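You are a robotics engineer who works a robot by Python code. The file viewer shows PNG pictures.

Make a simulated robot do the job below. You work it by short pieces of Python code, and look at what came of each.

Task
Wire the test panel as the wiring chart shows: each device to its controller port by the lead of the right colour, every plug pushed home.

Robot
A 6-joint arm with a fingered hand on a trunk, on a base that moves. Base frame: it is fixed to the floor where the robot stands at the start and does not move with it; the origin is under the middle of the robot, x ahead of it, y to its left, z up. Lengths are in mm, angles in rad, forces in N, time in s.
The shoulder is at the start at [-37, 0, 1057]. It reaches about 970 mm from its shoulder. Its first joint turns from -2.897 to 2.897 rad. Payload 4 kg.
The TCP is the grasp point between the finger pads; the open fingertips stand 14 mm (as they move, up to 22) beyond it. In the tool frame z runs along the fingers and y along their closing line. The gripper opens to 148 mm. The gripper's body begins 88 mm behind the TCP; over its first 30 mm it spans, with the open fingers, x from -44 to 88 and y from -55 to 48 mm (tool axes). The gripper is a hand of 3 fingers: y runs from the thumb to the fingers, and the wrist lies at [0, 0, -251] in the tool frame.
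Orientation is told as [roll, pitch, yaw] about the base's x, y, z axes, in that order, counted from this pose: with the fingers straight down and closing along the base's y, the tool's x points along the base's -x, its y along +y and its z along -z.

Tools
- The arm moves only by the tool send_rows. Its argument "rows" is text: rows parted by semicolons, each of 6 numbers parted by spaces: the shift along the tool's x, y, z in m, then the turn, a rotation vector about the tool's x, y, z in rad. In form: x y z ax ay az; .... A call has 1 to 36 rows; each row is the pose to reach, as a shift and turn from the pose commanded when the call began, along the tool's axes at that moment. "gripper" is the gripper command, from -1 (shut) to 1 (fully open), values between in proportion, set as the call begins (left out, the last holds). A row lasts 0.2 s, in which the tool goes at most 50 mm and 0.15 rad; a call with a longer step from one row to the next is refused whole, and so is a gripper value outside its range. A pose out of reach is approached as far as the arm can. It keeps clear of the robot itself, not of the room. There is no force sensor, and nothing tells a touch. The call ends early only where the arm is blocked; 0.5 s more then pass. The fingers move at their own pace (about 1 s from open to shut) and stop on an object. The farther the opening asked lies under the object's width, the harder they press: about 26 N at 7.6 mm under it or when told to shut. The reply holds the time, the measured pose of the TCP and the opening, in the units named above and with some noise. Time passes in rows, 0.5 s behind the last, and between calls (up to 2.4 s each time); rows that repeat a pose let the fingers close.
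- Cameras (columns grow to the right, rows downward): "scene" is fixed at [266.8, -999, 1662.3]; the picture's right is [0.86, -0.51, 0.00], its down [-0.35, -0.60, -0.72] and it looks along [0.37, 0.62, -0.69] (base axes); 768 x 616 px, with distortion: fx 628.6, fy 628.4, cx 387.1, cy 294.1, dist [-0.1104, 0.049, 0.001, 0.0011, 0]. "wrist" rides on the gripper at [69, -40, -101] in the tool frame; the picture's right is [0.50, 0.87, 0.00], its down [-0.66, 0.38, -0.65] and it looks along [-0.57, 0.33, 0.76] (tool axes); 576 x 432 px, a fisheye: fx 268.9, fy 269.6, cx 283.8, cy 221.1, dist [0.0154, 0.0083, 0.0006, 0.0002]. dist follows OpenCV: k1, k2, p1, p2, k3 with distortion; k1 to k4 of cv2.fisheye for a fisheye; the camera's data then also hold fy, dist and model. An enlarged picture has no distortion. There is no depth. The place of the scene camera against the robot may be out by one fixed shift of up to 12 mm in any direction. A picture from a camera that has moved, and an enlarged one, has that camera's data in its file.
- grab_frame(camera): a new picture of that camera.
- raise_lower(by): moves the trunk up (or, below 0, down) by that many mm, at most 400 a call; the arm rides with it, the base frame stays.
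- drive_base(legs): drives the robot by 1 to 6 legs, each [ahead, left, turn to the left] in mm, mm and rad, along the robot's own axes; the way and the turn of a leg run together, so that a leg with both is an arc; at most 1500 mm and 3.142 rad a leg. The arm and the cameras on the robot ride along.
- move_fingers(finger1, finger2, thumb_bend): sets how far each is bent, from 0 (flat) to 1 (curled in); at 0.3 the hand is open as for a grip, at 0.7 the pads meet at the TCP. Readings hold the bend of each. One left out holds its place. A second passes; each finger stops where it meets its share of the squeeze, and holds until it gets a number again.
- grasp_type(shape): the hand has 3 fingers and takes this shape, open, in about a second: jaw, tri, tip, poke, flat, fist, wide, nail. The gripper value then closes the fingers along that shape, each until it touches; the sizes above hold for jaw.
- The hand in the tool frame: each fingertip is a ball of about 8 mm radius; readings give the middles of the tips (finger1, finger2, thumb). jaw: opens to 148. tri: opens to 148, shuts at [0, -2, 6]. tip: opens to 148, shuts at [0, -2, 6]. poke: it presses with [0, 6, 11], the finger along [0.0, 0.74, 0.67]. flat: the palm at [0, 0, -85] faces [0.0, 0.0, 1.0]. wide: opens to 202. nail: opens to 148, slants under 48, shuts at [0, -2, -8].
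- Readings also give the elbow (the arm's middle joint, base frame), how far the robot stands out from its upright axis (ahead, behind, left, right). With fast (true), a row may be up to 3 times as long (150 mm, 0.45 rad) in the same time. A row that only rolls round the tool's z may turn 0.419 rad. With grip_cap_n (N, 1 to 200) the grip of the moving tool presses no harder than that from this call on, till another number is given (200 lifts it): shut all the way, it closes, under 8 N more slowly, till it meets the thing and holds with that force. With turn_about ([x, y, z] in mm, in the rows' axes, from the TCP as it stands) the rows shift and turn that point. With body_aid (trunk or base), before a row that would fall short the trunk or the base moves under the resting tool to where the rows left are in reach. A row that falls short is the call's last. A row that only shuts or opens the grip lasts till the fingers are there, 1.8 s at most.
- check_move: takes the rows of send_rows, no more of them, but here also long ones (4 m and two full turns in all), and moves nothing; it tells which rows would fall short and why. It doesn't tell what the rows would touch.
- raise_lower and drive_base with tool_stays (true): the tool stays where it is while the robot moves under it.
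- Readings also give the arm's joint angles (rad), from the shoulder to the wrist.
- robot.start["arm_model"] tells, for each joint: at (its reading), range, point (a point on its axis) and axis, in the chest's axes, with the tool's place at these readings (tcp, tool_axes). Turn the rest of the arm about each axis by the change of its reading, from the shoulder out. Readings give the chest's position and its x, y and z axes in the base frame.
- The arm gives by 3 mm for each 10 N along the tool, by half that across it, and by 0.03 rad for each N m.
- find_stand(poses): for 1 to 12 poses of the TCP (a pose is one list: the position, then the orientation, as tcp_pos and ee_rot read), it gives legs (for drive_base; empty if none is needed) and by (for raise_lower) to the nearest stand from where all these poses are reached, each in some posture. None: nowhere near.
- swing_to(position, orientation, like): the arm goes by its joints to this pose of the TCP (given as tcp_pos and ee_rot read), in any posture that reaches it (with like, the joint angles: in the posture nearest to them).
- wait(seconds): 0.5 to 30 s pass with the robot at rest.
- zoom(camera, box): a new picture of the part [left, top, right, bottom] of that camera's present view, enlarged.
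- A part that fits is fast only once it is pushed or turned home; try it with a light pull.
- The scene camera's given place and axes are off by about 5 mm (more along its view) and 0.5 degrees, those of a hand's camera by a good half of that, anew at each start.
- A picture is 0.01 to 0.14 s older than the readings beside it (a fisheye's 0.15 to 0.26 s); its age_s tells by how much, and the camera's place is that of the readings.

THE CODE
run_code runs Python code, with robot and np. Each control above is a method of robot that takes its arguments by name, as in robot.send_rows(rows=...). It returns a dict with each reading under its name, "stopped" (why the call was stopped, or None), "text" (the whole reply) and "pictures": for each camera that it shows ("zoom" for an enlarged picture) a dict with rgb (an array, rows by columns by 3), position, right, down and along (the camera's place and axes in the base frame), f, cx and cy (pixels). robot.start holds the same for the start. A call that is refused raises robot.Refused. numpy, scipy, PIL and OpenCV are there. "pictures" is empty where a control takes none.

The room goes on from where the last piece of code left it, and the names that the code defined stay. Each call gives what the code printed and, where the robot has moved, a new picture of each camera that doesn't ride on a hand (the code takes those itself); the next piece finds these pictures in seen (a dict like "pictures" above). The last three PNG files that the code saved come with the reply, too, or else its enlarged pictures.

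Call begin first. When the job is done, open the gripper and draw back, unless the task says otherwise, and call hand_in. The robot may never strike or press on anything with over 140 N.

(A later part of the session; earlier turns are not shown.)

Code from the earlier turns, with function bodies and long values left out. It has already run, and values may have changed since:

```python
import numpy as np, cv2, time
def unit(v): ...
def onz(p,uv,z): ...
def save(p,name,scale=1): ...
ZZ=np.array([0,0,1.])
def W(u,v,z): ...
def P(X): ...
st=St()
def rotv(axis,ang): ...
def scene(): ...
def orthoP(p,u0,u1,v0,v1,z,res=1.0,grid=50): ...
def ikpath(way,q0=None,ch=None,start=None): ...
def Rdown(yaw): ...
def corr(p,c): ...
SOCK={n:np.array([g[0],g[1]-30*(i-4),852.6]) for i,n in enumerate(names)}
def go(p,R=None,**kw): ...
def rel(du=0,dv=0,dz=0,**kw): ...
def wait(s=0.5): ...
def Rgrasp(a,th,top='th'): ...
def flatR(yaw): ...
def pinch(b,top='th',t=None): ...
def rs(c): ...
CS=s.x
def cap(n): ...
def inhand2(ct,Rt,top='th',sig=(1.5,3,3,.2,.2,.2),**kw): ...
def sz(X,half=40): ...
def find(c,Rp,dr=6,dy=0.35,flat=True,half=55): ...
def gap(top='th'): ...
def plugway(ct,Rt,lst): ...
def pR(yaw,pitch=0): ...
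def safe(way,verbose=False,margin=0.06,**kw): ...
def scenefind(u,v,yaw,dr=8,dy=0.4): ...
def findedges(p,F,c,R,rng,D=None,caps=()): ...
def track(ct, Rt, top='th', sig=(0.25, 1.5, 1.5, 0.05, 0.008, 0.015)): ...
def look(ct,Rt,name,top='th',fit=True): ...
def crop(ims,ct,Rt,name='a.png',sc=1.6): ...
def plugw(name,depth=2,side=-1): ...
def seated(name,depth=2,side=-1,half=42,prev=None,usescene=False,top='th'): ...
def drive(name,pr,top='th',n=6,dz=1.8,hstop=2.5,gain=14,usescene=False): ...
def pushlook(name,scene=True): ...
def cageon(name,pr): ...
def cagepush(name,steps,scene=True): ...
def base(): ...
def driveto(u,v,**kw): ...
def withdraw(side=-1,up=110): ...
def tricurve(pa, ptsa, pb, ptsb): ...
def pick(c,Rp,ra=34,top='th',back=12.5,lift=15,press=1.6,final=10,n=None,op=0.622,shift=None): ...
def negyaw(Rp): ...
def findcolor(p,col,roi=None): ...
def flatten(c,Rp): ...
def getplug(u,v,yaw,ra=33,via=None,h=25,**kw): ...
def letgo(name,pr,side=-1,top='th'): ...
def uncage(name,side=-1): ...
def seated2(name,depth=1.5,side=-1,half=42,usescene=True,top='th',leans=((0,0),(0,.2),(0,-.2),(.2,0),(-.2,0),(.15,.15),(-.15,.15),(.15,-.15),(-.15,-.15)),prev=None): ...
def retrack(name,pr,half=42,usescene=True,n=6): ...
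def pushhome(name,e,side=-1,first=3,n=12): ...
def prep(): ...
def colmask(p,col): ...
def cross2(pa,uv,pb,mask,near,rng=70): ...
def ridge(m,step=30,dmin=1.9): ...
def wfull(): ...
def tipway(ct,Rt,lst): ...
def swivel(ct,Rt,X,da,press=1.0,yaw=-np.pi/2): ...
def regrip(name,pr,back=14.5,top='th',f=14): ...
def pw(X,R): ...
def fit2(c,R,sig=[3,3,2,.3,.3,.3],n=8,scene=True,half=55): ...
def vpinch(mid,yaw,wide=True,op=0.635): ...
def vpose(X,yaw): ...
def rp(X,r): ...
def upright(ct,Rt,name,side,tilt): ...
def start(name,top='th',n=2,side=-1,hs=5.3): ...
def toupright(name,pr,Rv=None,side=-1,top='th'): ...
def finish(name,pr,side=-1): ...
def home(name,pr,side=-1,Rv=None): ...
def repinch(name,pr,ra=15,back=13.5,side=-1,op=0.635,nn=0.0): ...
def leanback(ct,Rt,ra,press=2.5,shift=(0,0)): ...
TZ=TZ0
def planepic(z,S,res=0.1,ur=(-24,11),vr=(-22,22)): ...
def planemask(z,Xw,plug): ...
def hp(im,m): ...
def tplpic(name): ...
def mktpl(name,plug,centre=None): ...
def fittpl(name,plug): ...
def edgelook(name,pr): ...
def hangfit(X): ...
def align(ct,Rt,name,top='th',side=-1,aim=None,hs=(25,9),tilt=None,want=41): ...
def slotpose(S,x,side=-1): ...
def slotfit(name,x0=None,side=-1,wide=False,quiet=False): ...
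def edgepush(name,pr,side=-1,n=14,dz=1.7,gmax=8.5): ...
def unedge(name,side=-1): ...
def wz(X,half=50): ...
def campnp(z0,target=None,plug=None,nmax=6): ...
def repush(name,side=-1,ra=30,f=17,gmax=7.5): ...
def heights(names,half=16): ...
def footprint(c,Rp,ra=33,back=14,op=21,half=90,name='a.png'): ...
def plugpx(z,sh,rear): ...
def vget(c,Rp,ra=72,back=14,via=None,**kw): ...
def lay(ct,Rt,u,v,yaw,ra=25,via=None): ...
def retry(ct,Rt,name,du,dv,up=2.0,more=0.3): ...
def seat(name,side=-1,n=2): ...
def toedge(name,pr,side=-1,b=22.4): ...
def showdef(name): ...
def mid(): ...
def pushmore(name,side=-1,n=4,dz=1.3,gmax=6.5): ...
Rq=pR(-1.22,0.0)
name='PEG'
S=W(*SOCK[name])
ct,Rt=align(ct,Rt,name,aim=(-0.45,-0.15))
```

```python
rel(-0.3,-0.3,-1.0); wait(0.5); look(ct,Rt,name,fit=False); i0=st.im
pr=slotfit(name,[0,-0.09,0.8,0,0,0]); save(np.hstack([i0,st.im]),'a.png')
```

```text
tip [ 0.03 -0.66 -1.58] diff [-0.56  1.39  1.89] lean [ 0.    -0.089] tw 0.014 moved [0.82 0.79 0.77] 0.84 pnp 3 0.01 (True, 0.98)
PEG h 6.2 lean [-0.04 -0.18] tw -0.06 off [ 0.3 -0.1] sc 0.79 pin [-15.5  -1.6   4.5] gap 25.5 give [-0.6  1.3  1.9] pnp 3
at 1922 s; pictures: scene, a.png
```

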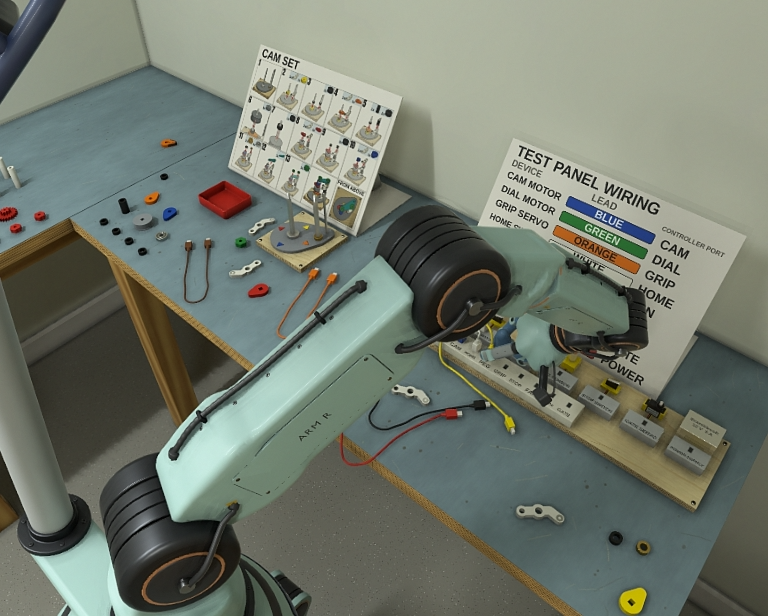

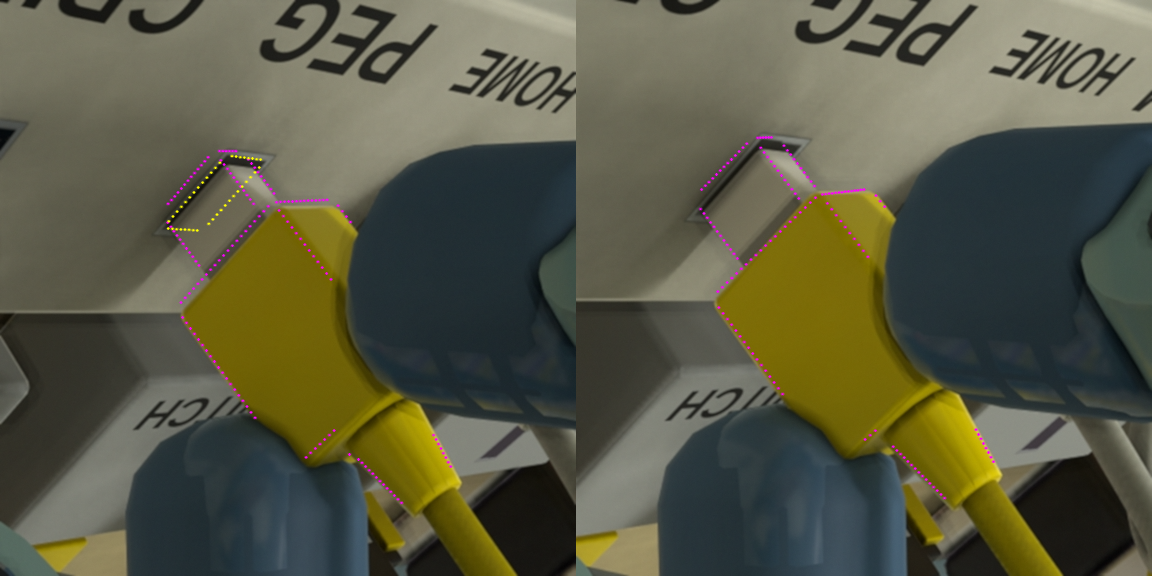

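```python
rel(-0.3,-1.5,0,step=1.6); wait(0.5); rel(0,-1.0,-0.3,step=1.6); wait(0.5)
pr=seat(name,n=3)
```

```text
PEG h 6.4 lean [ 0.03 -0.02] tw -0.05 off [ 0.3 -0.1] sc 0.83 pin [-15.1  -1.    3.4] gap 25.5 give [-1.2  1.3  1.5] pnp 3
PEG h 5.3 lean [ 0.01 -0.05] tw -0.02 off [0.4 0.1] sc 0.84 pin [-15.1  -1.6   4.6] gap 26.3 give [-1.2  1.7  2. ] pnp 3
PEG h 5.5 lean [0.01 0.02] tw -0.03 off [0.1 0.2] sc 0.86 pin [-14.9  -1.6   4.9] gap 23.7 give [-1.5  1.2  2.5] pnp 3
PEG h 6.3 lean [0.05 0.09] tw -0.02 off [-0.1 -0.1] sc 0.84 pin [-14.5  -0.7   3.1] gap 23.7 give [-1.7  0.9  3.5] pnp 3
at 1928 s; pictures: scene, a.png
```

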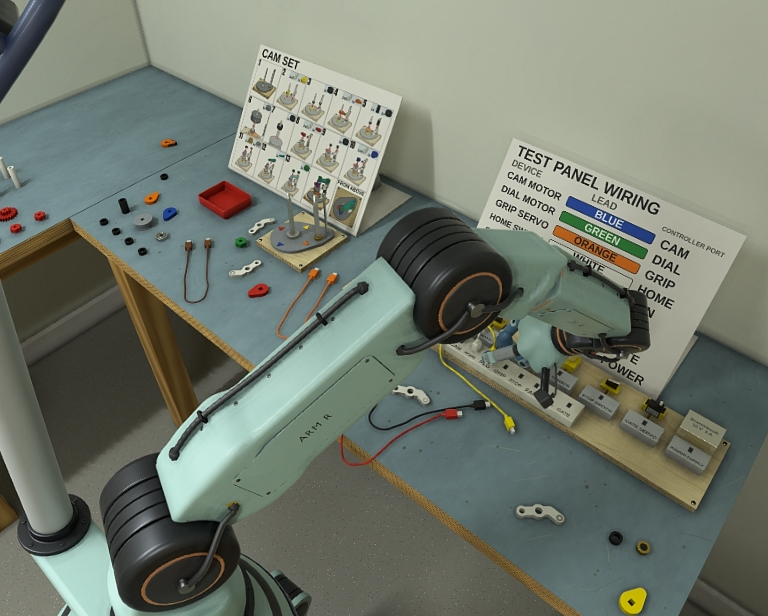

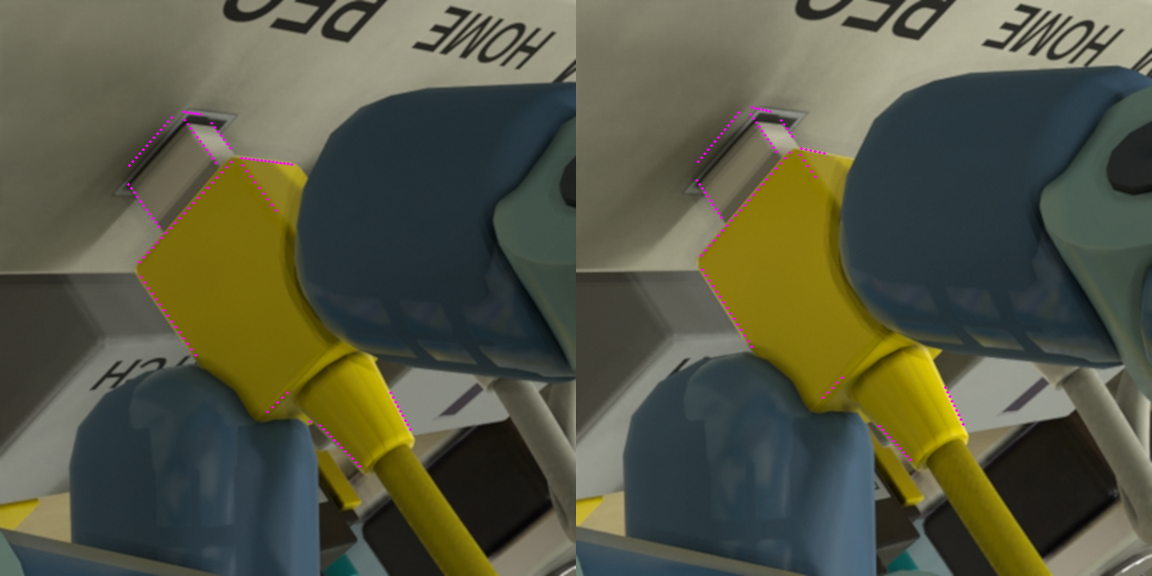

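```python
src='''
def toedge(name,pr,side=-1,b=22.4,ang=None):
    g=st.give[2]; rel(0,0,max(0,g-1.2),step=2); cap(10); pinch(0.652)
    S=W(*SOCK[name]); p0,R0_=st.cmd; c,Rp=plugw(name,8-np.clip(st.h,5.6,7.0),side)
    ang=ang or np.degrees(np.arccos(-R0_[2,2])); R1=Rp@Rgrasp(np.array([1.,0,0]),np.radians(90-ang)); M=np.array([0,4.6,4.3]); e=W(st.give[0],st.give[1],1.0)
    X=c+Rp@np.array([-b,0,0.3])-e
    go(X-R1@M,R1,step=3,astep=0.05); wait(0.5); pr=slotfit(name,None,side,wide=True); ims=[st.im]
    for it in range(2):
        p,R=st.ptool; c,Rp=pr; d=P(c+Rp@np.array([-b,0,0.8])-(p+R@M)); print('   want',d.round(1))
        d[0]=0 if abs(d[0])<4.5 else d[0]*0.3
        if np.linalg.norm(d)<1.2: break
        if np.abs(st.lean).max()>0.45 or st.sc<0.35: save(np.hstack(ims),'a.png'); raise RuntimeError('check the plug')
        rel(*d,step=2); wait(0.5)
        if np.linalg.norm(d)<3.5: break
        pr=slotfit(name,st.x,side)
    cap(6); pinch(0.76); wait(0.5); pr=slotfit(name,st.x,side); ims.append(st.im); save(np.hstack(ims),'b.png',0.8); return pr

def pushmore(name,side=-1,n=4,dz=1.3,gmax=6.5):
    for i in range(n):
        l=st.lean if st.h>1.5 else np.zeros(2)
        rel(np.clip(l[0]*14,-1.2,1.2),np.clip(l[1]*14,-1.2,1.2),-dz if np.abs(l).max()<0.09 else 0,step=2); wait(0.5); pr=slotfit(name,st.x*[.5,.5,1,1,1,1],side)
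        if st.give[2]>gmax or st.pin[0]>-11 or st.h<0.7: break
    save(st.im,'a.png'); return pr
'''
open('lib25.py','w').write(src); exec(src)
pr=toedge(name,pr)
```

```text
PEG h 5.5 lean [-0.05 -0.08] tw -0.06 off [ 0.3 -0.1] sc 0.81 pin [-26.   -1.8  -2.4] gap 29.7 give [-1.1  1.8  1.3] pnp 3
   want [ 1.3  0.6 -1.1]
PEG h 6.0 lean [-0.06  0.07] tw -0.04 off [ 0.5 -0.1] sc 0.83 pin [-23.5  -1.4  -3.1] gap 20.7 give [-1.3  1.1  1.9] pnp 3
at 1936 s; pictures: scene, b.png
```

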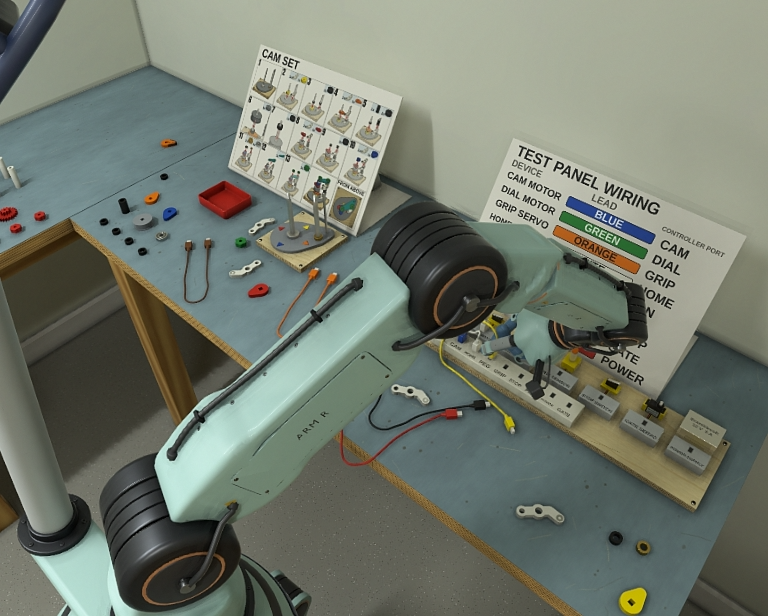

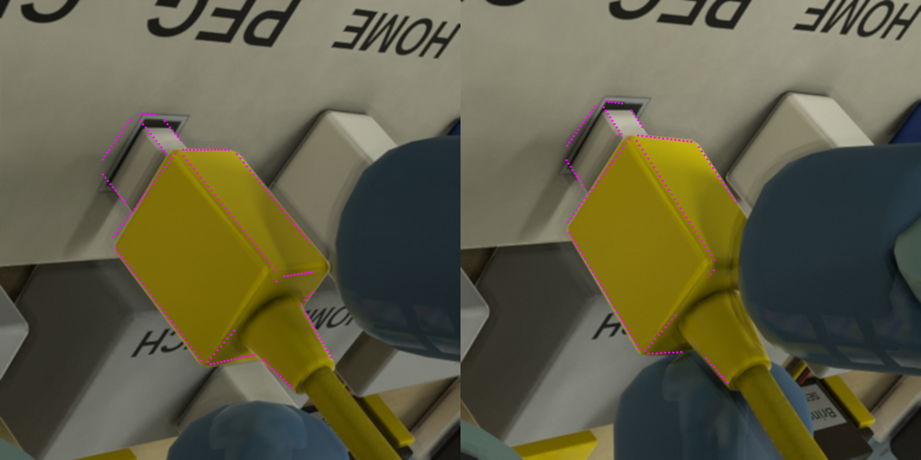

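```python
pr=edgepush(name,pr); print(st.Tp.round(1))
```

```text
PEG h 5.6 lean [ 0.01 -0.02] tw -0.05 off [ 0.3 -0.1] sc 0.83 pin [-24.2  -1.9  -2.6] gap 18.9 give [-1.5  1.8  1.8] pnp 3
PEG h 5.7 lean [0.01 0.03] tw -0.01 off [ 0.3 -0.1] sc 0.83 pin [-23.3  -1.5  -2.7] gap 18.0 give [-1.5  1.8  2.3] pnp 3
PEG h 6.2 lean [0.02 0.05] tw -0.02 off [ 0.3 -0.1] sc 0.82 pin [-22.8  -0.3  -4. ] gap 17.0 give [-1.1  1.8  3.6] pnp 3
PEG h 4.8 lean [-0.01 -0.  ] tw -0.05 off [ 0.2 -0.2] sc 0.85 pin [-23.6  -0.6  -3.2] gap 18.1 give [-0.7  1.4  3.6] pnp 3
PEG h 4.0 lean [0.01 0.  ] tw -0.04 off [ 0.2 -0.1] sc 0.87 pin [-23.2  -0.3  -3. ] gap 18.1 give [-0.9  1.2  4.1] pnp 3
PEG h 3.5 lean [ 0.02 -0.  ] tw -0.04 off [ 0.1 -0. ] sc 0.87 pin [-23.2  -0.1  -3.2] gap 17.6 give [-1.  1.  5.] pnp 3
PEG h 1.1 lean [0.01 0.01] tw -0.05 off [-0.  -0.1] sc 0.87 pin [-22.6   0.2  -3.2] gap 17.6 give [-1.   1.3  4.2] pnp 3
PEG h -0.2 lean [-0.02 -0.04] tw -0.05 off [0.1 0. ] sc 0.87 pin [-23.2  -0.6  -2.1] gap 17.7 give [-1.   1.   4.7] pnp 3
PEG h -0.7 lean [-0.06 -0.11] tw -0.06 off [0. 0.] sc 0.87 pin [-23.5  -0.7  -1.4] gap 18.7 give [-0.4  1.1  5.4] pnp 3
[[-23.5 -10.1  -1. ]
 [-23.6   8.7  -1.7]]
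at 1946 s; pictures: scene, a.png
```

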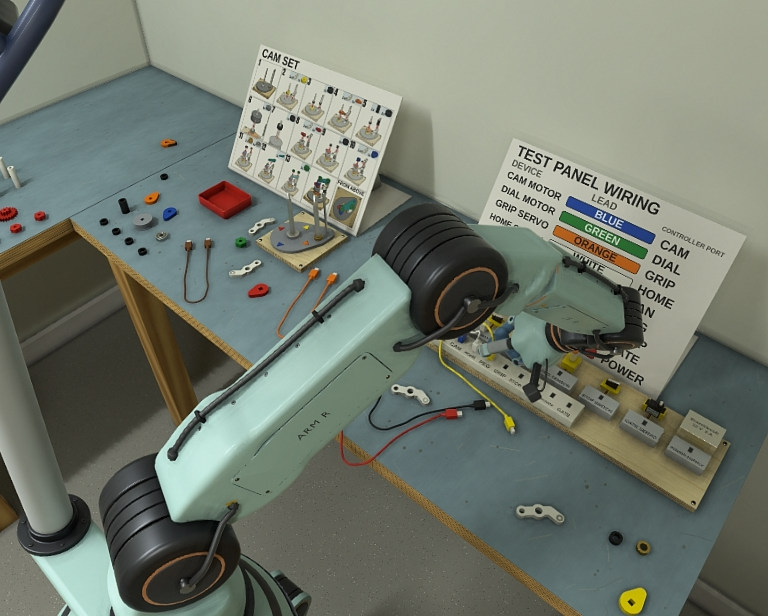

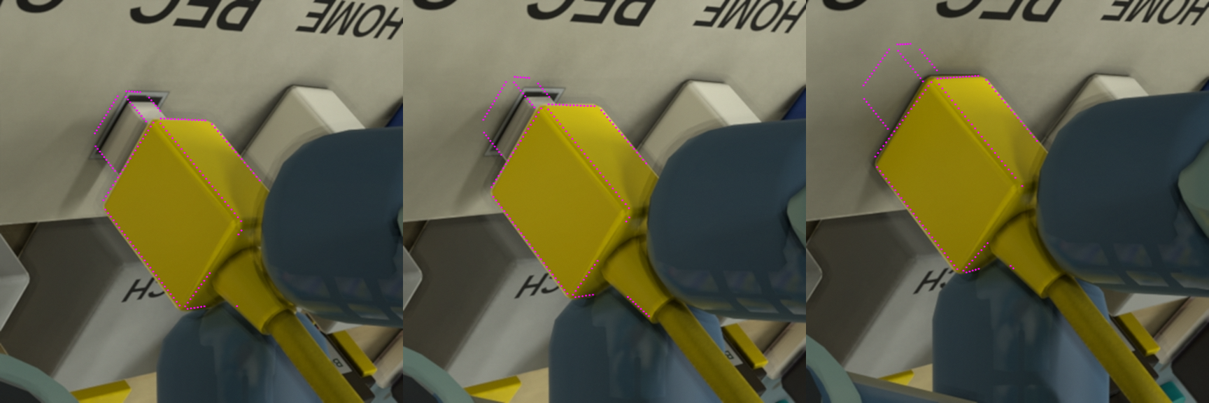

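```python
pr=unedge(name); st.tpl=None; withdraw(); print(P(st.cmd[0]).round(0))
safe([(W(520,-640,1060),Rdown(0))],free=True); wait(0.5)
heights(['PEG'])
z=sz(W(500,-720,850),130); save(z['rgb'],'a.png')
w=wfull(); save(orthoP(w,300,700,-950,-380,TZ+4,0.6,50),'c.png')
```

```text
last give 5.6
PEG h 0.4 lean [0.05 0.08] tw -0.04 off [ 0.1 -0. ] sc 0.81 pin [-27.2   0.9  -9.7] gap 45.9 give [-1.2  1.4  0.5] pnp 3
[ 559. -767.  986.]
PEG [ 0.12 -0.25 -0.62] {'n': 75, 'good': 0.99}
at 1957 s; pictures: scene, b.png, a.png, c.png
```

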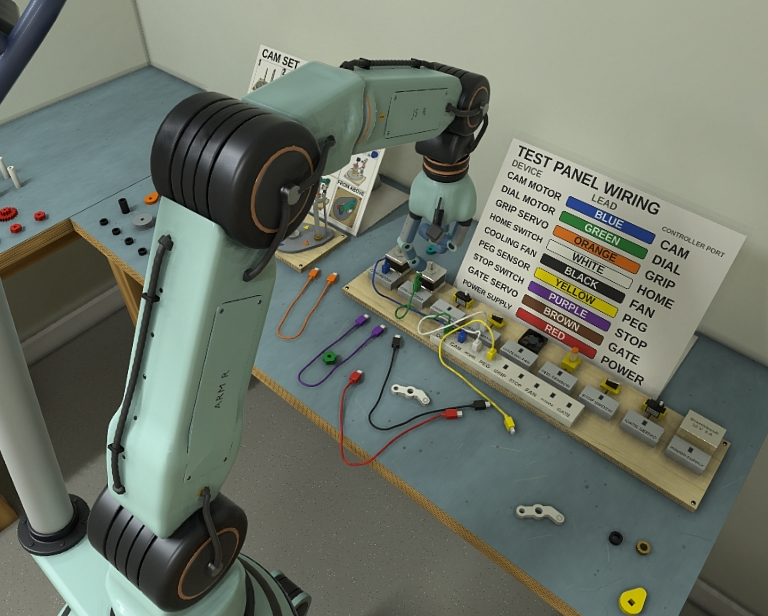

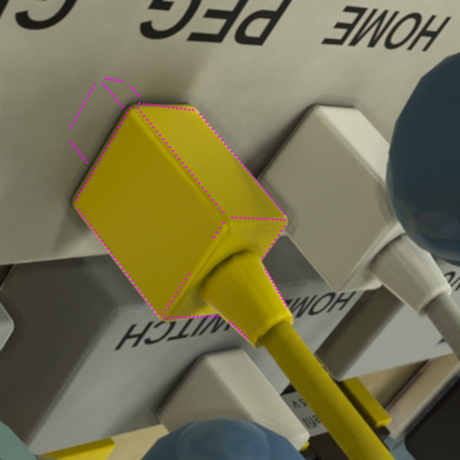

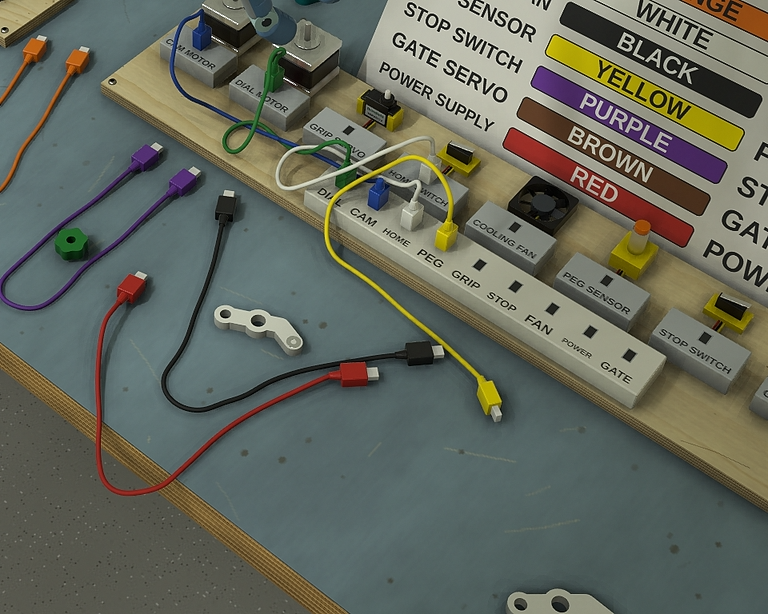

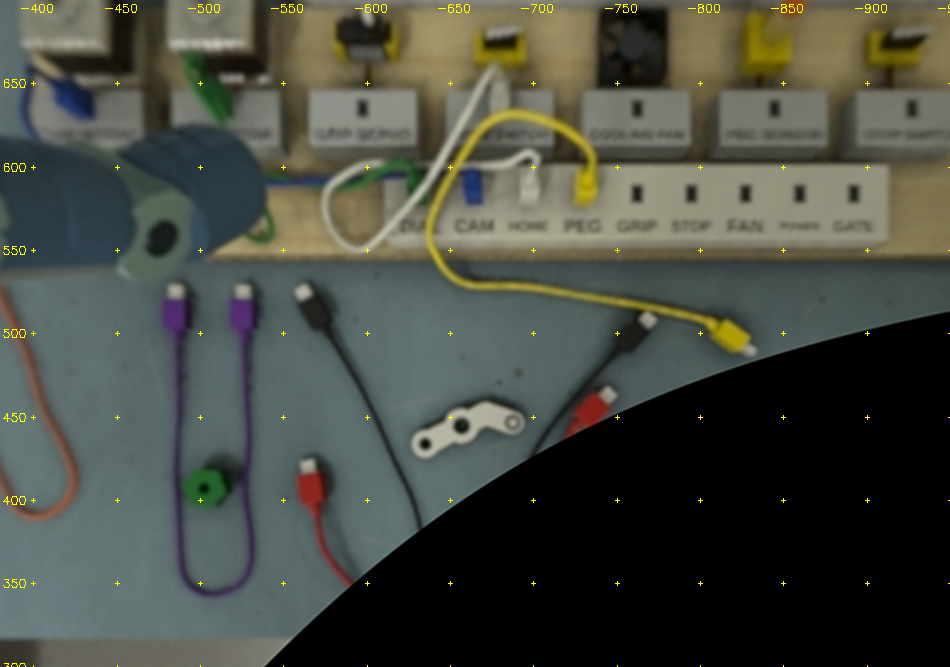

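```python
save(sz(W(495,-822,TZ+5),16)['rgb'],'c.png',0.6)
safe([(W(480,-700,1100),Rdown(0))],free=True)
c1,R1=scenefind(555,-330,0.1); i0=st.im; c2,R2=scenefind(567,-368,0.1); save(np.hstack([i0,st.im]),'b.png',0.6)
footprint(c2,R2,33,14,half=110)
```

```text
scene plug [ 552.  -325.9  826. ] [ 0.347 -0.014 -0.008] {'n': 156, 'good': 1.0}
scene plug [ 565.7 -363.5  826. ] [ 0.347 -0.015 -0.006] {'n': 153, 'good': 0.99}
at 1958 s; pictures: scene, c.png, b.png, a.png
```

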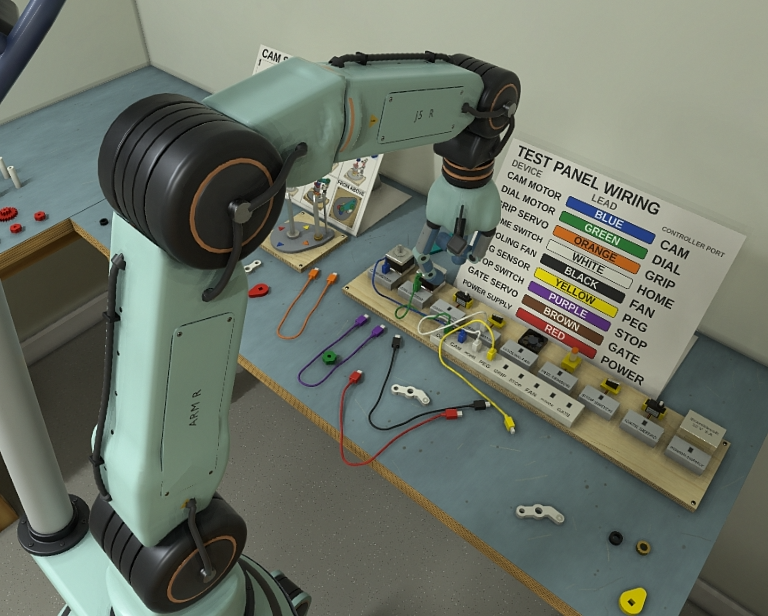

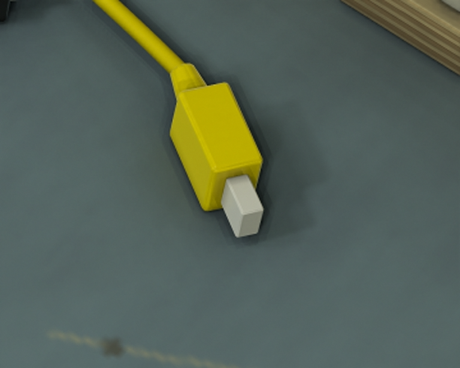

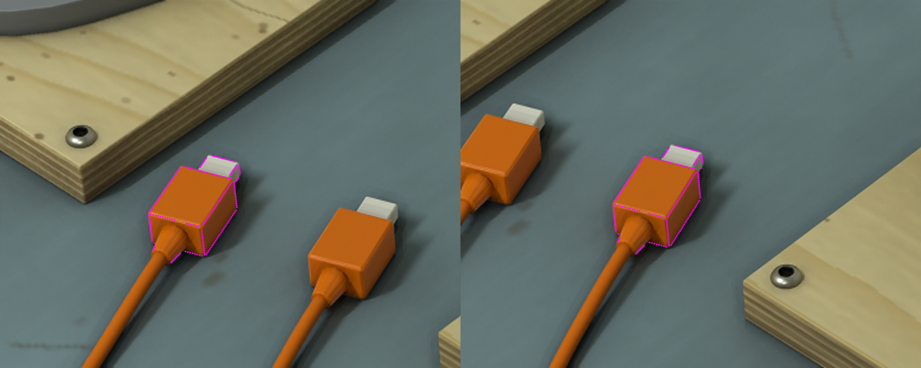

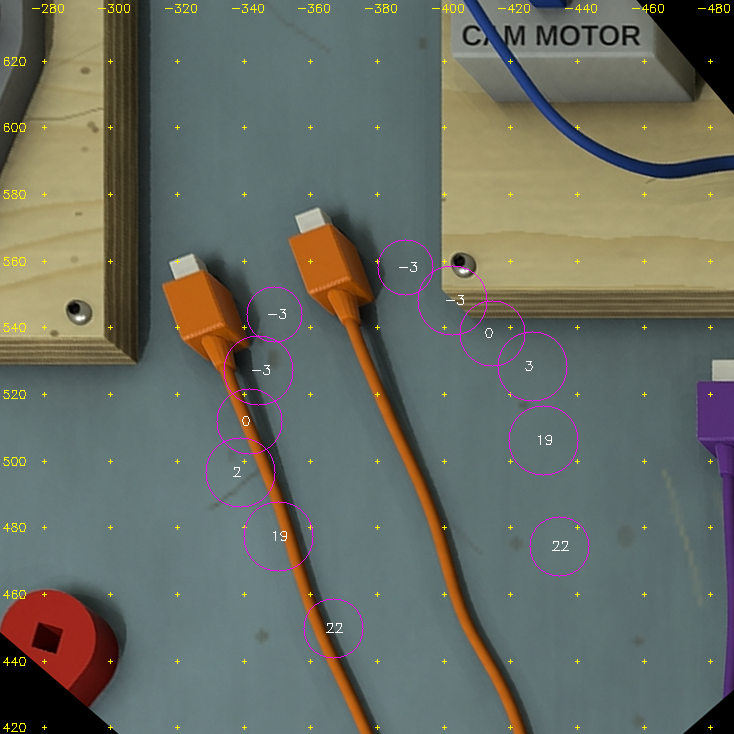

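```python
driveto(55,-810)
safe([(W(500,-500,1080),Rdown(1.0))],free=True)
ct,Rt=vget(c2,R2,ra=72,back=14,press=2.0,lift=3,op=0.63,via=[(W(545,-372,960),Rdown(1.85))])
print(st.r['joint angles'],st.r['fingertips'])
```

```text
base [  55.91 -808.66    0.  ] tcp [ 485. -821. 1100.] [494.0, 307.0, 356.0, 260.0]
plug [ 564.8 -366.4  828.3] [ 0.349 -0.007 -0.028] {'n': 167, 'good': 1.0} low 2.2 e [-1.2 -1.4 -1. ]
ez [ 0.  -0.2  0.4] at table 3.1 6 28.3; 26.3
sh [-2.06 -7.81 11.06] ang 72.8 ax_x -0.07 n_x -0.137 {'n': 140, 'good': 0.93} tips in plug frame [[-15.6, -12.3, 1.2], [-15.2, 14.0, 2.6]]
[-0.738, 0.803, 0.0, 1.264, -0.374, 0.681, -2.513] [[11.0, 5.4, 4.0], [-15.2, 7.4, 5.7], [-0.6, 26.8, -40.7]]
at 1979 s; pictures: scene, b.png
```

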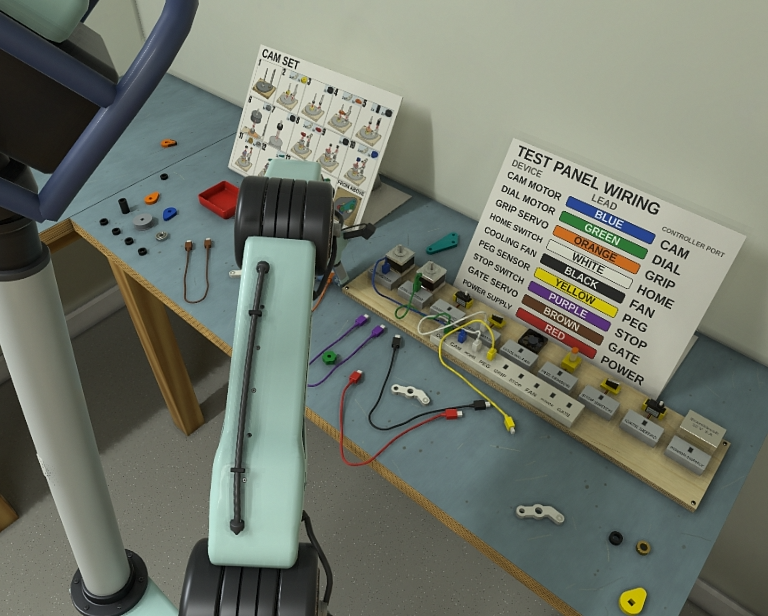

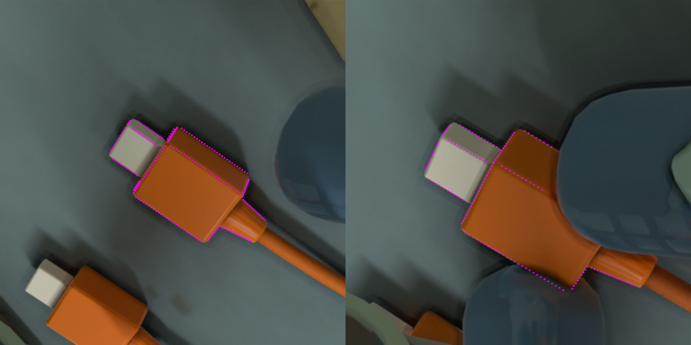

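```python
p,R=st.cmd; c0=p+R@ct; print(P(c0).round(1))
Rh=rotv(ZZ,-0.05)@R; c1=W(540,-384,P(c0)[2]); safe([(c1-Rh@ct,Rh)],step=6,astep=0.05); wait(0.5); print(gap())
ct,Rt=inhand2(ct,Rt); i0=st.im
p,R=st.cmd; m=mid(); Mp=p+R@m; a=R@Rt[:,0]; a[2]=0; a=unit(a)
way=[(Mp-Rg@m,Rg) for Rg in [Rgrasp(a,np.radians(90-x)) for x in np.linspace(72,31,7)]]
print(ikpath(way,start=st.cmd).round(2))
save(np.hstack([cv2.resize(i0,(432,432)),wfull()['rgb']]),'a.png')
```

```text
[ 567.6 -361.5  830. ]
26.33116024788881
sh [-1.98 -7.92 10.87] ang 73.0 ax_x -0.073 n_x -0.131 {'n': 140, 'good': 0.94} tips in plug frame [[-15.7, -12.1, 1.1], [-15.2, 14.2, 2.3]]
[[-0.74  0.71  0.    1.45 -0.41  0.59 -2.49  0.  ]
 [-0.75  0.67  0.    1.57 -0.67  0.43 -2.23  0.  ]
 [-0.77  0.65  0.    1.68 -1.13  0.34 -1.77  0.  ]
 [-0.78  0.64  0.    1.77 -1.72  0.35 -1.17  0.  ]
 [-0.8   0.65  0.    1.85 -2.14  0.46 -0.74  0.  ]
 [-0.81  0.67  0.    1.91 -2.37  0.61 -0.5   0.  ]
 [-0.82  0.71  0.    1.95 -2.5   0.79 -0.37  0.  ]]
at 1981 s; pictures: scene, a.png
```

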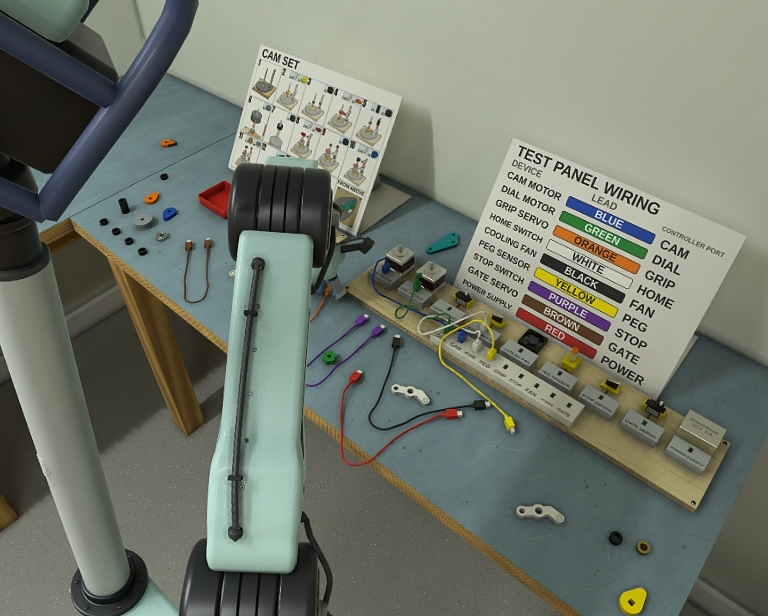

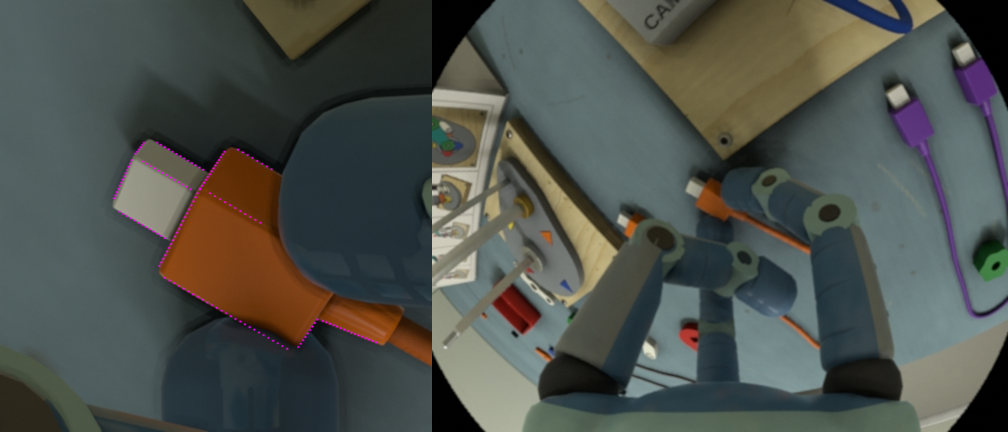

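```python
src='''
def leanback(ct,Rt,ra,press=2.5,shift=(0,0),astep=0.06):
    p,R=st.cmd; m=np.array(st.r['fingertips'])[:2].mean(0); M=p+R@m+W(*shift,0); a=R@Rt[:,0]; a[2]=0; a=unit(a)
    a0=np.degrees(np.arctan2(-Rt[1,0],Rt[2,0])); M[2]=TZ+8-press; cap(7); pinch(0.76)
    way=[(M-Rg@m,Rg) for Rg in [Rgrasp(a,np.radians(90-x)) for x in np.linspace(a0,ra,7)]]
    safe(way,step=3,astep=astep); wait(0.5); rel(dz=12,step=4); cap(10); pinch(0.76); wait(0.5); print(gap())
    Mx=rotv([1,0,0],-np.radians(a0-ra)*0.9); return inhand2(m+Mx@(ct-m),Mx@Rt)
'''
open('lib25.py','a').write(src); exec(src)
ct,Rt=leanback(ct,Rt,30,press=2.0,astep=0.025); print(st.r['fingertips'],st.r['joint angles'])
save(np.hstack([cv2.resize(st.im,(432,432)),wfull()['rgb']]),'a.png')
```

```text
21.020466217474816
sh [ 1.04  5.23 17.58] ang 50.5 ax_x -0.29 n_x 0.055 {'n': 46, 'good': 0.67} tips in plug frame [[-9.4, 0.0, 12.0], [-1.5, 19.4, 9.8]]
[[4.4, 4.4, 2.7], [-16.5, 3.6, 4.8], [-0.6, 27.2, -41.9]] [-0.822, 0.705, 0.0, 1.963, -2.499, 0.806, -0.361]
at 1995 s; pictures: scene, a.png
```

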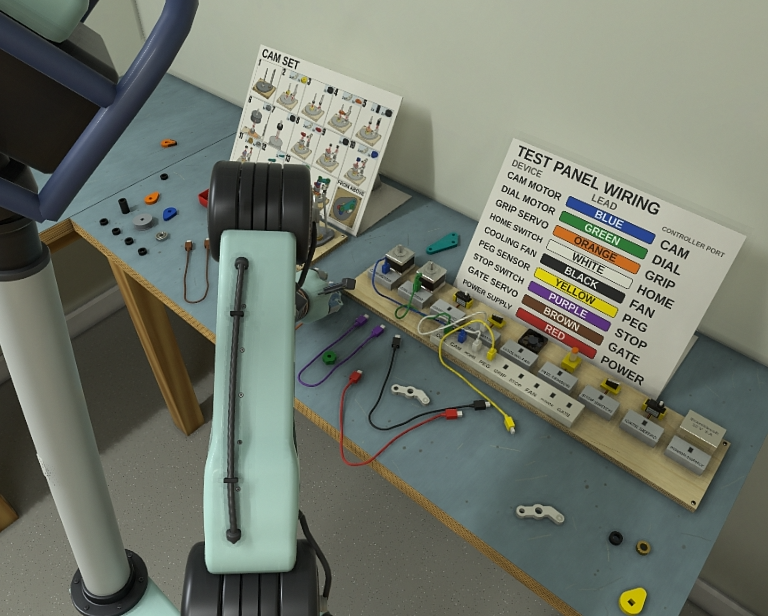

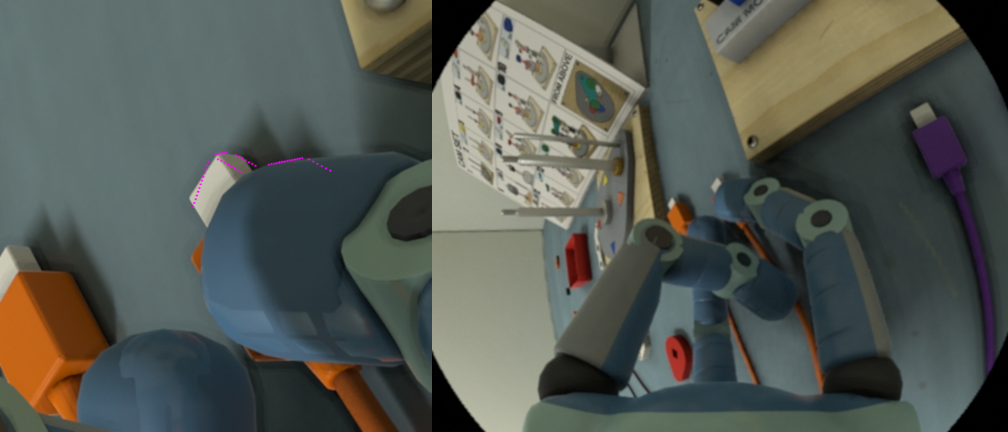

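```python
cap(20); pinch(0.58); rel(0,0,14,step=8); wait(0.5)
cA,RA=find(W(539,-384,TZ+5),flatR(0.3),dr=9,dy=0.5); save(st.im,'a.png',0.7); print(st.r['fingertips'])
```

```text
plug [ 544.  -377.4  826.2] [ 0.368 -0.018 -0.005] {'n': 167, 'good': 0.93} low 0.9 e [ 2.3 -0.7  0.4]
[[26.7, 15.5, 5.6], [-28.5, 16.6, 6.3], [0.0, 27.7, -38.5]]
at 1999 s; pictures: scene, a.png
```

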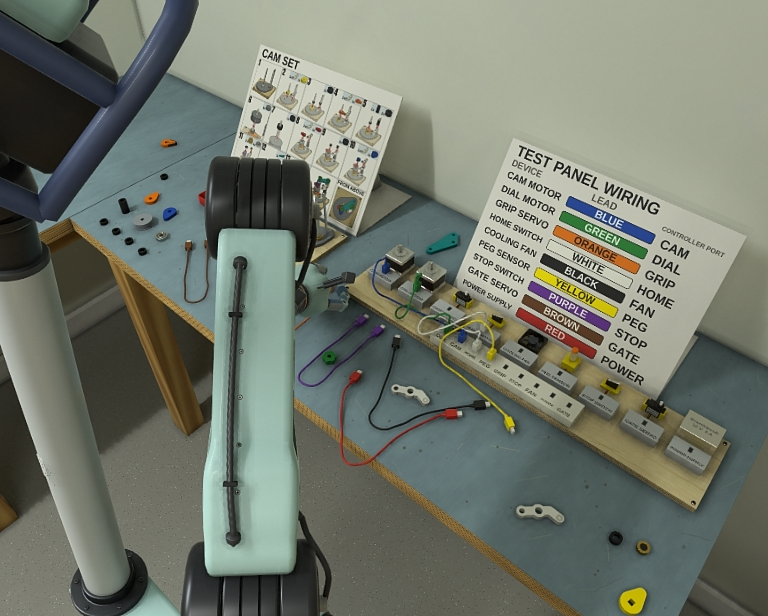

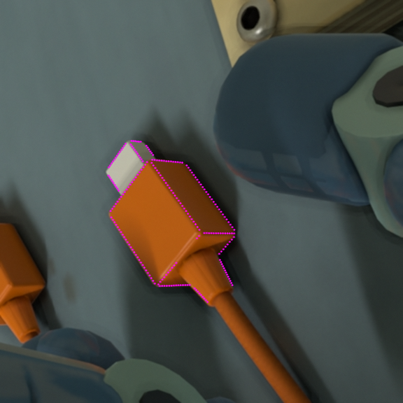

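```python
ct,Rt=pick(*flatten(cA,RA),37,back=14,op=0.63,press=2.0); print(st.r['fingertips']); save(st.im,'a.png',0.7)
```

```text
ez [-0.4  0.  -0.3] at table 1.1 6 29.2; 8 25.4; 26.5
sh [-0.5  -0.97 16.7 ] ang 39.9 ax_x 0.014 n_x -0.016 {'n': 114, 'good': 0.98} tips in plug frame [[-13.2, -14.0, 2.6], [-12.5, 12.5, 3.8]]
[[13.3, 5.5, 4.6], [-13.2, 4.2, 4.9], [-0.1, 27.3, -40.7]]
at 2012 s; pictures: scene, a.png
```

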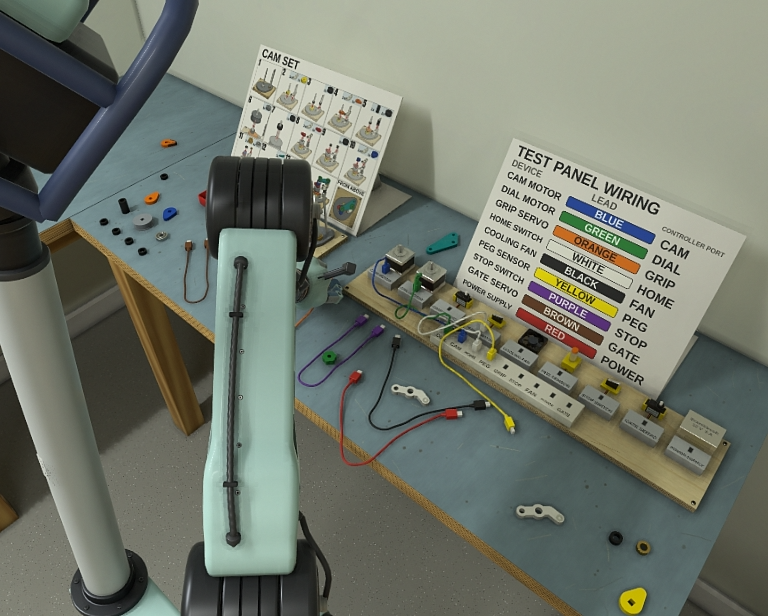

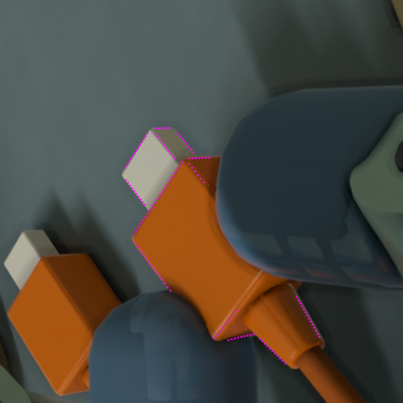

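```python
safe(plugway(ct,Rt,[(W(548,-385,930),pR(0.1,0.0)),(W(552,-400,1080),pR(-0.35,0.0)),(W(548,-410,1205),pR(-0.6,-0.05))]),step=12,astep=0.04,verbose=True); wait(1); print(gap())
ct,Rt=inhand2(ct,Rt); save(st.im,'a.png',0.6)
```

```text
[[-0.86  0.59  0.    1.84 -1.97  0.61 -0.79  0.  ]
 [-0.9   0.53  0.    1.77 -1.63  0.66 -1.04  0.  ]
 [-0.94  0.5   0.    1.66 -1.38  0.81 -1.2   0.  ]
 [-0.98  0.49  0.    1.51 -1.21  0.99 -1.31  0.  ]
 [-1.    0.51  0.    1.33 -1.1   1.2  -1.38  0.  ]
 [-1.02  0.53  0.    1.19 -1.07  1.34 -1.43  0.  ]
 [-1.04  0.57  0.    1.02 -1.07  1.48 -1.49  0.  ]
 [-1.05  0.64  0.    0.78 -1.08  1.64 -1.58  0.  ]] [-1.05  0.64  0.    0.78 -1.08  1.64 -1.58  0.  ]
26.53356365059168
sh [-0.79 -2.59 16.27] ang 48.0 ax_x 0.01 n_x -0.027 {'n': 119, 'good': 0.98} tips in plug frame [[-13.7, -14.3, 2.9], [-12.8, 12.2, 4.2]]
at 2020 s; pictures: scene, a.png
```

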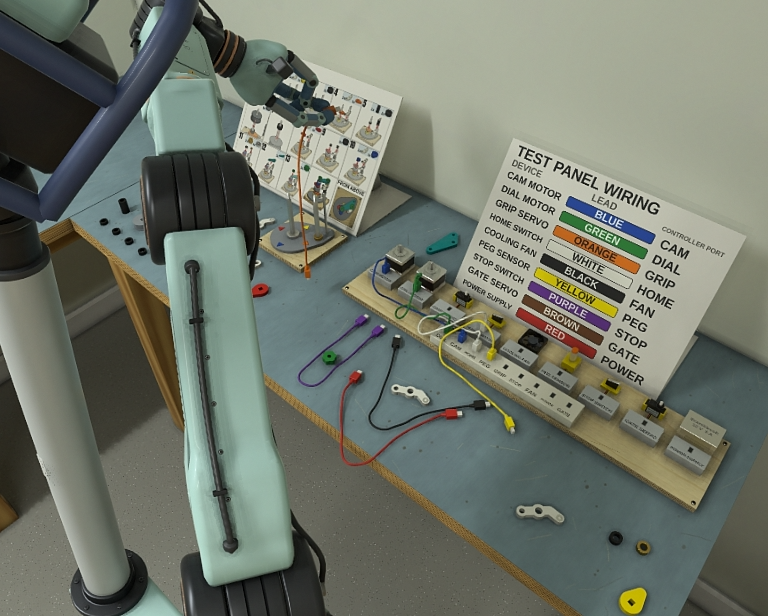

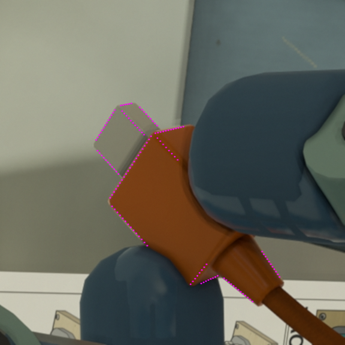

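```python
safe(plugway(ct,Rt,[(W(520,-450,1225),pR(-0.7,-0.1)),(W(450,-800,1225),pR(-1.2,-0.1)),(W(420,-1020,1200),pR(-1.4,-0.1))]),step=14,astep=0.05); wait(0.5)
driveto(46,-720); wait(2); print(gap()); ct,Rt=inhand2(ct,Rt)
s=corr(scene(),CS); m=colmask(s,'orange'); m[:420]=0; m[:,:450]=0; m[:,620:]=0; ys,xs=np.nonzero(m); j=ys.argmax(); print(xs[j],ys[j])
Xh=onz(s,(xs[j],ys[j]+2),866); ch,Rh=hangfit(Xh); save(st.im,'a.png',0.7); print(P(st.cmd[0]+st.cmd[1]@ct).round(0))
```

```text
base [  42.51 -722.04    0.  ] tcp [ 405. -919. 1207.] [409.0, 307.0, 356.0, 260.0]
26.53356365059168
sh [-0.47 -3.65 15.19] ang 52.0 ax_x 0.009 n_x -0.008 {'n': 127, 'good': 0.93} tips in plug frame [[-13.6, -13.9, 2.6], [-12.6, 12.6, 3.4]]
507 474
hang [ 401. -871.  871.] axis [ 0.01 -0.01 -1.  ] normal yaw 2.38 1.0
[ 408. -932. 1200.]
at 2038 s; pictures: scene, a.png
```

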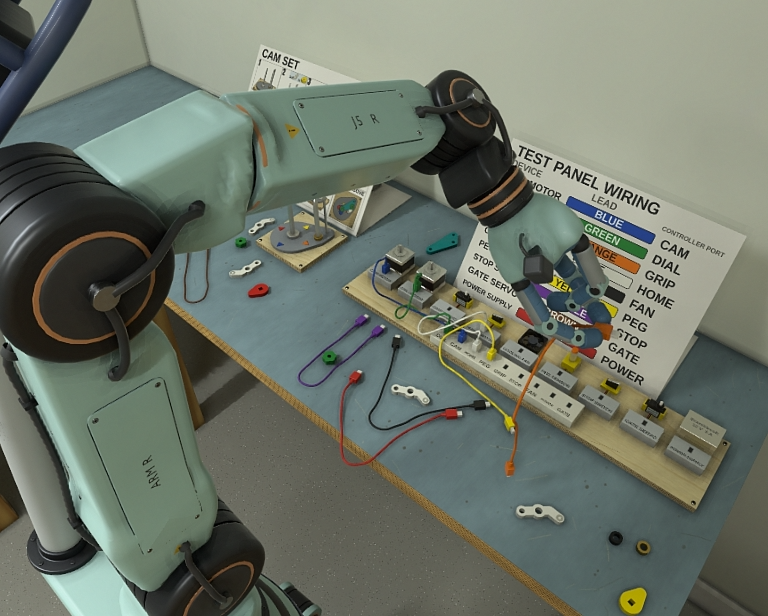

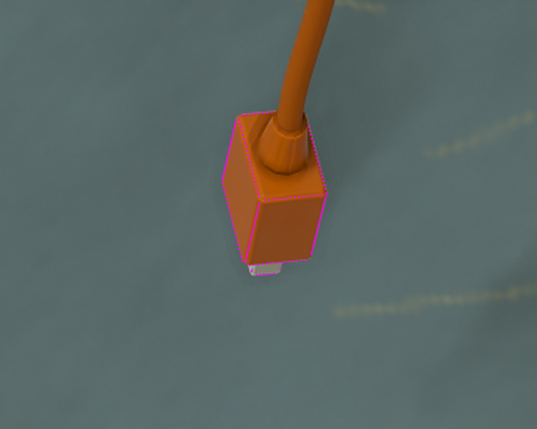

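```python
Rq=pR(-2.1,0.0)
safe(plugway(ct,Rt,[(W(378,-935,1190),Rq)]),step=8,astep=0.04); wait(3)
s=corr(scene(),CS); m=colmask(s,'orange'); m[:420]=0; m[:,:450]=0; m[:,620:]=0; ys,xs=np.nonzero(m); j=ys.argmax()
Xh=onz(s,(xs[j],ys[j]+2),856); ch,Rh=hangfit(Xh); save(st.im,'a.png',0.7)
```

```text
hang [ 405. -870.  865.] axis [-0.01 -0.02 -1.  ] normal yaw 2.39 1.0
at 2045 s; pictures: scene, a.png
```

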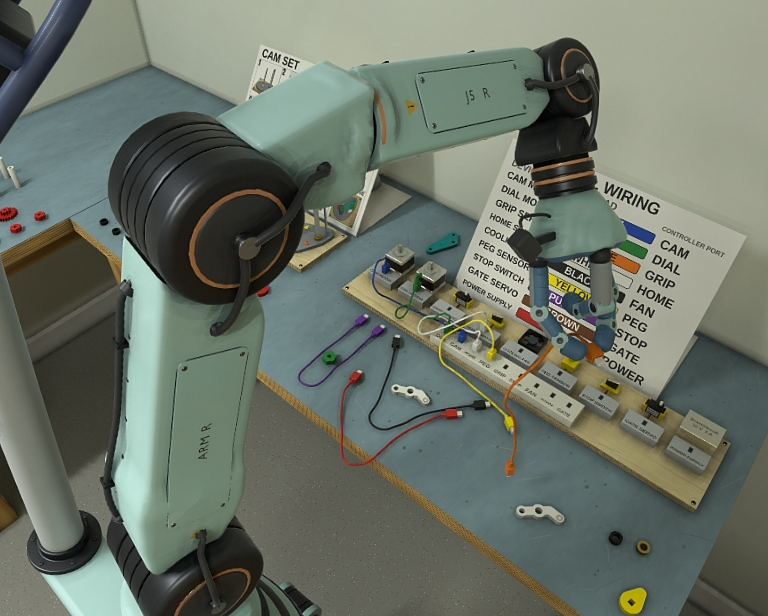

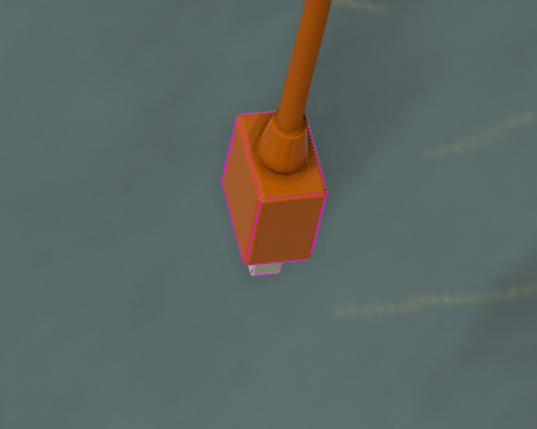

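```python
print(P(onz(s,(xs[j],ys[j]+3),TZ)).round(0))
rel(0,0,28,step=8); wait(4)
def hanglook(col,z,box=(450,620,420,560)):
    s=corr(scene(),CS); m=colmask(s,col); m[:box[2]]=0; m[box[3]:]=0; m[:,:box[0]]=0; m[:,box[1]:]=0; ys,xs=np.nonzero(m); j=ys.argmax(); print(xs[j],ys[j])
    return hangfit(onz(s,(xs[j],ys[j]+2),z))
ch,Rh=hanglook('orange',842); save(st.im,'a.png',0.7)
```

```text
[ 421. -864.  821.]
519 464
hang [ 433. -872.  859.] axis [-0.06 -0.01 -1.  ] normal yaw 2.44 0.79
at 2050 s; pictures: scene, a.png
```

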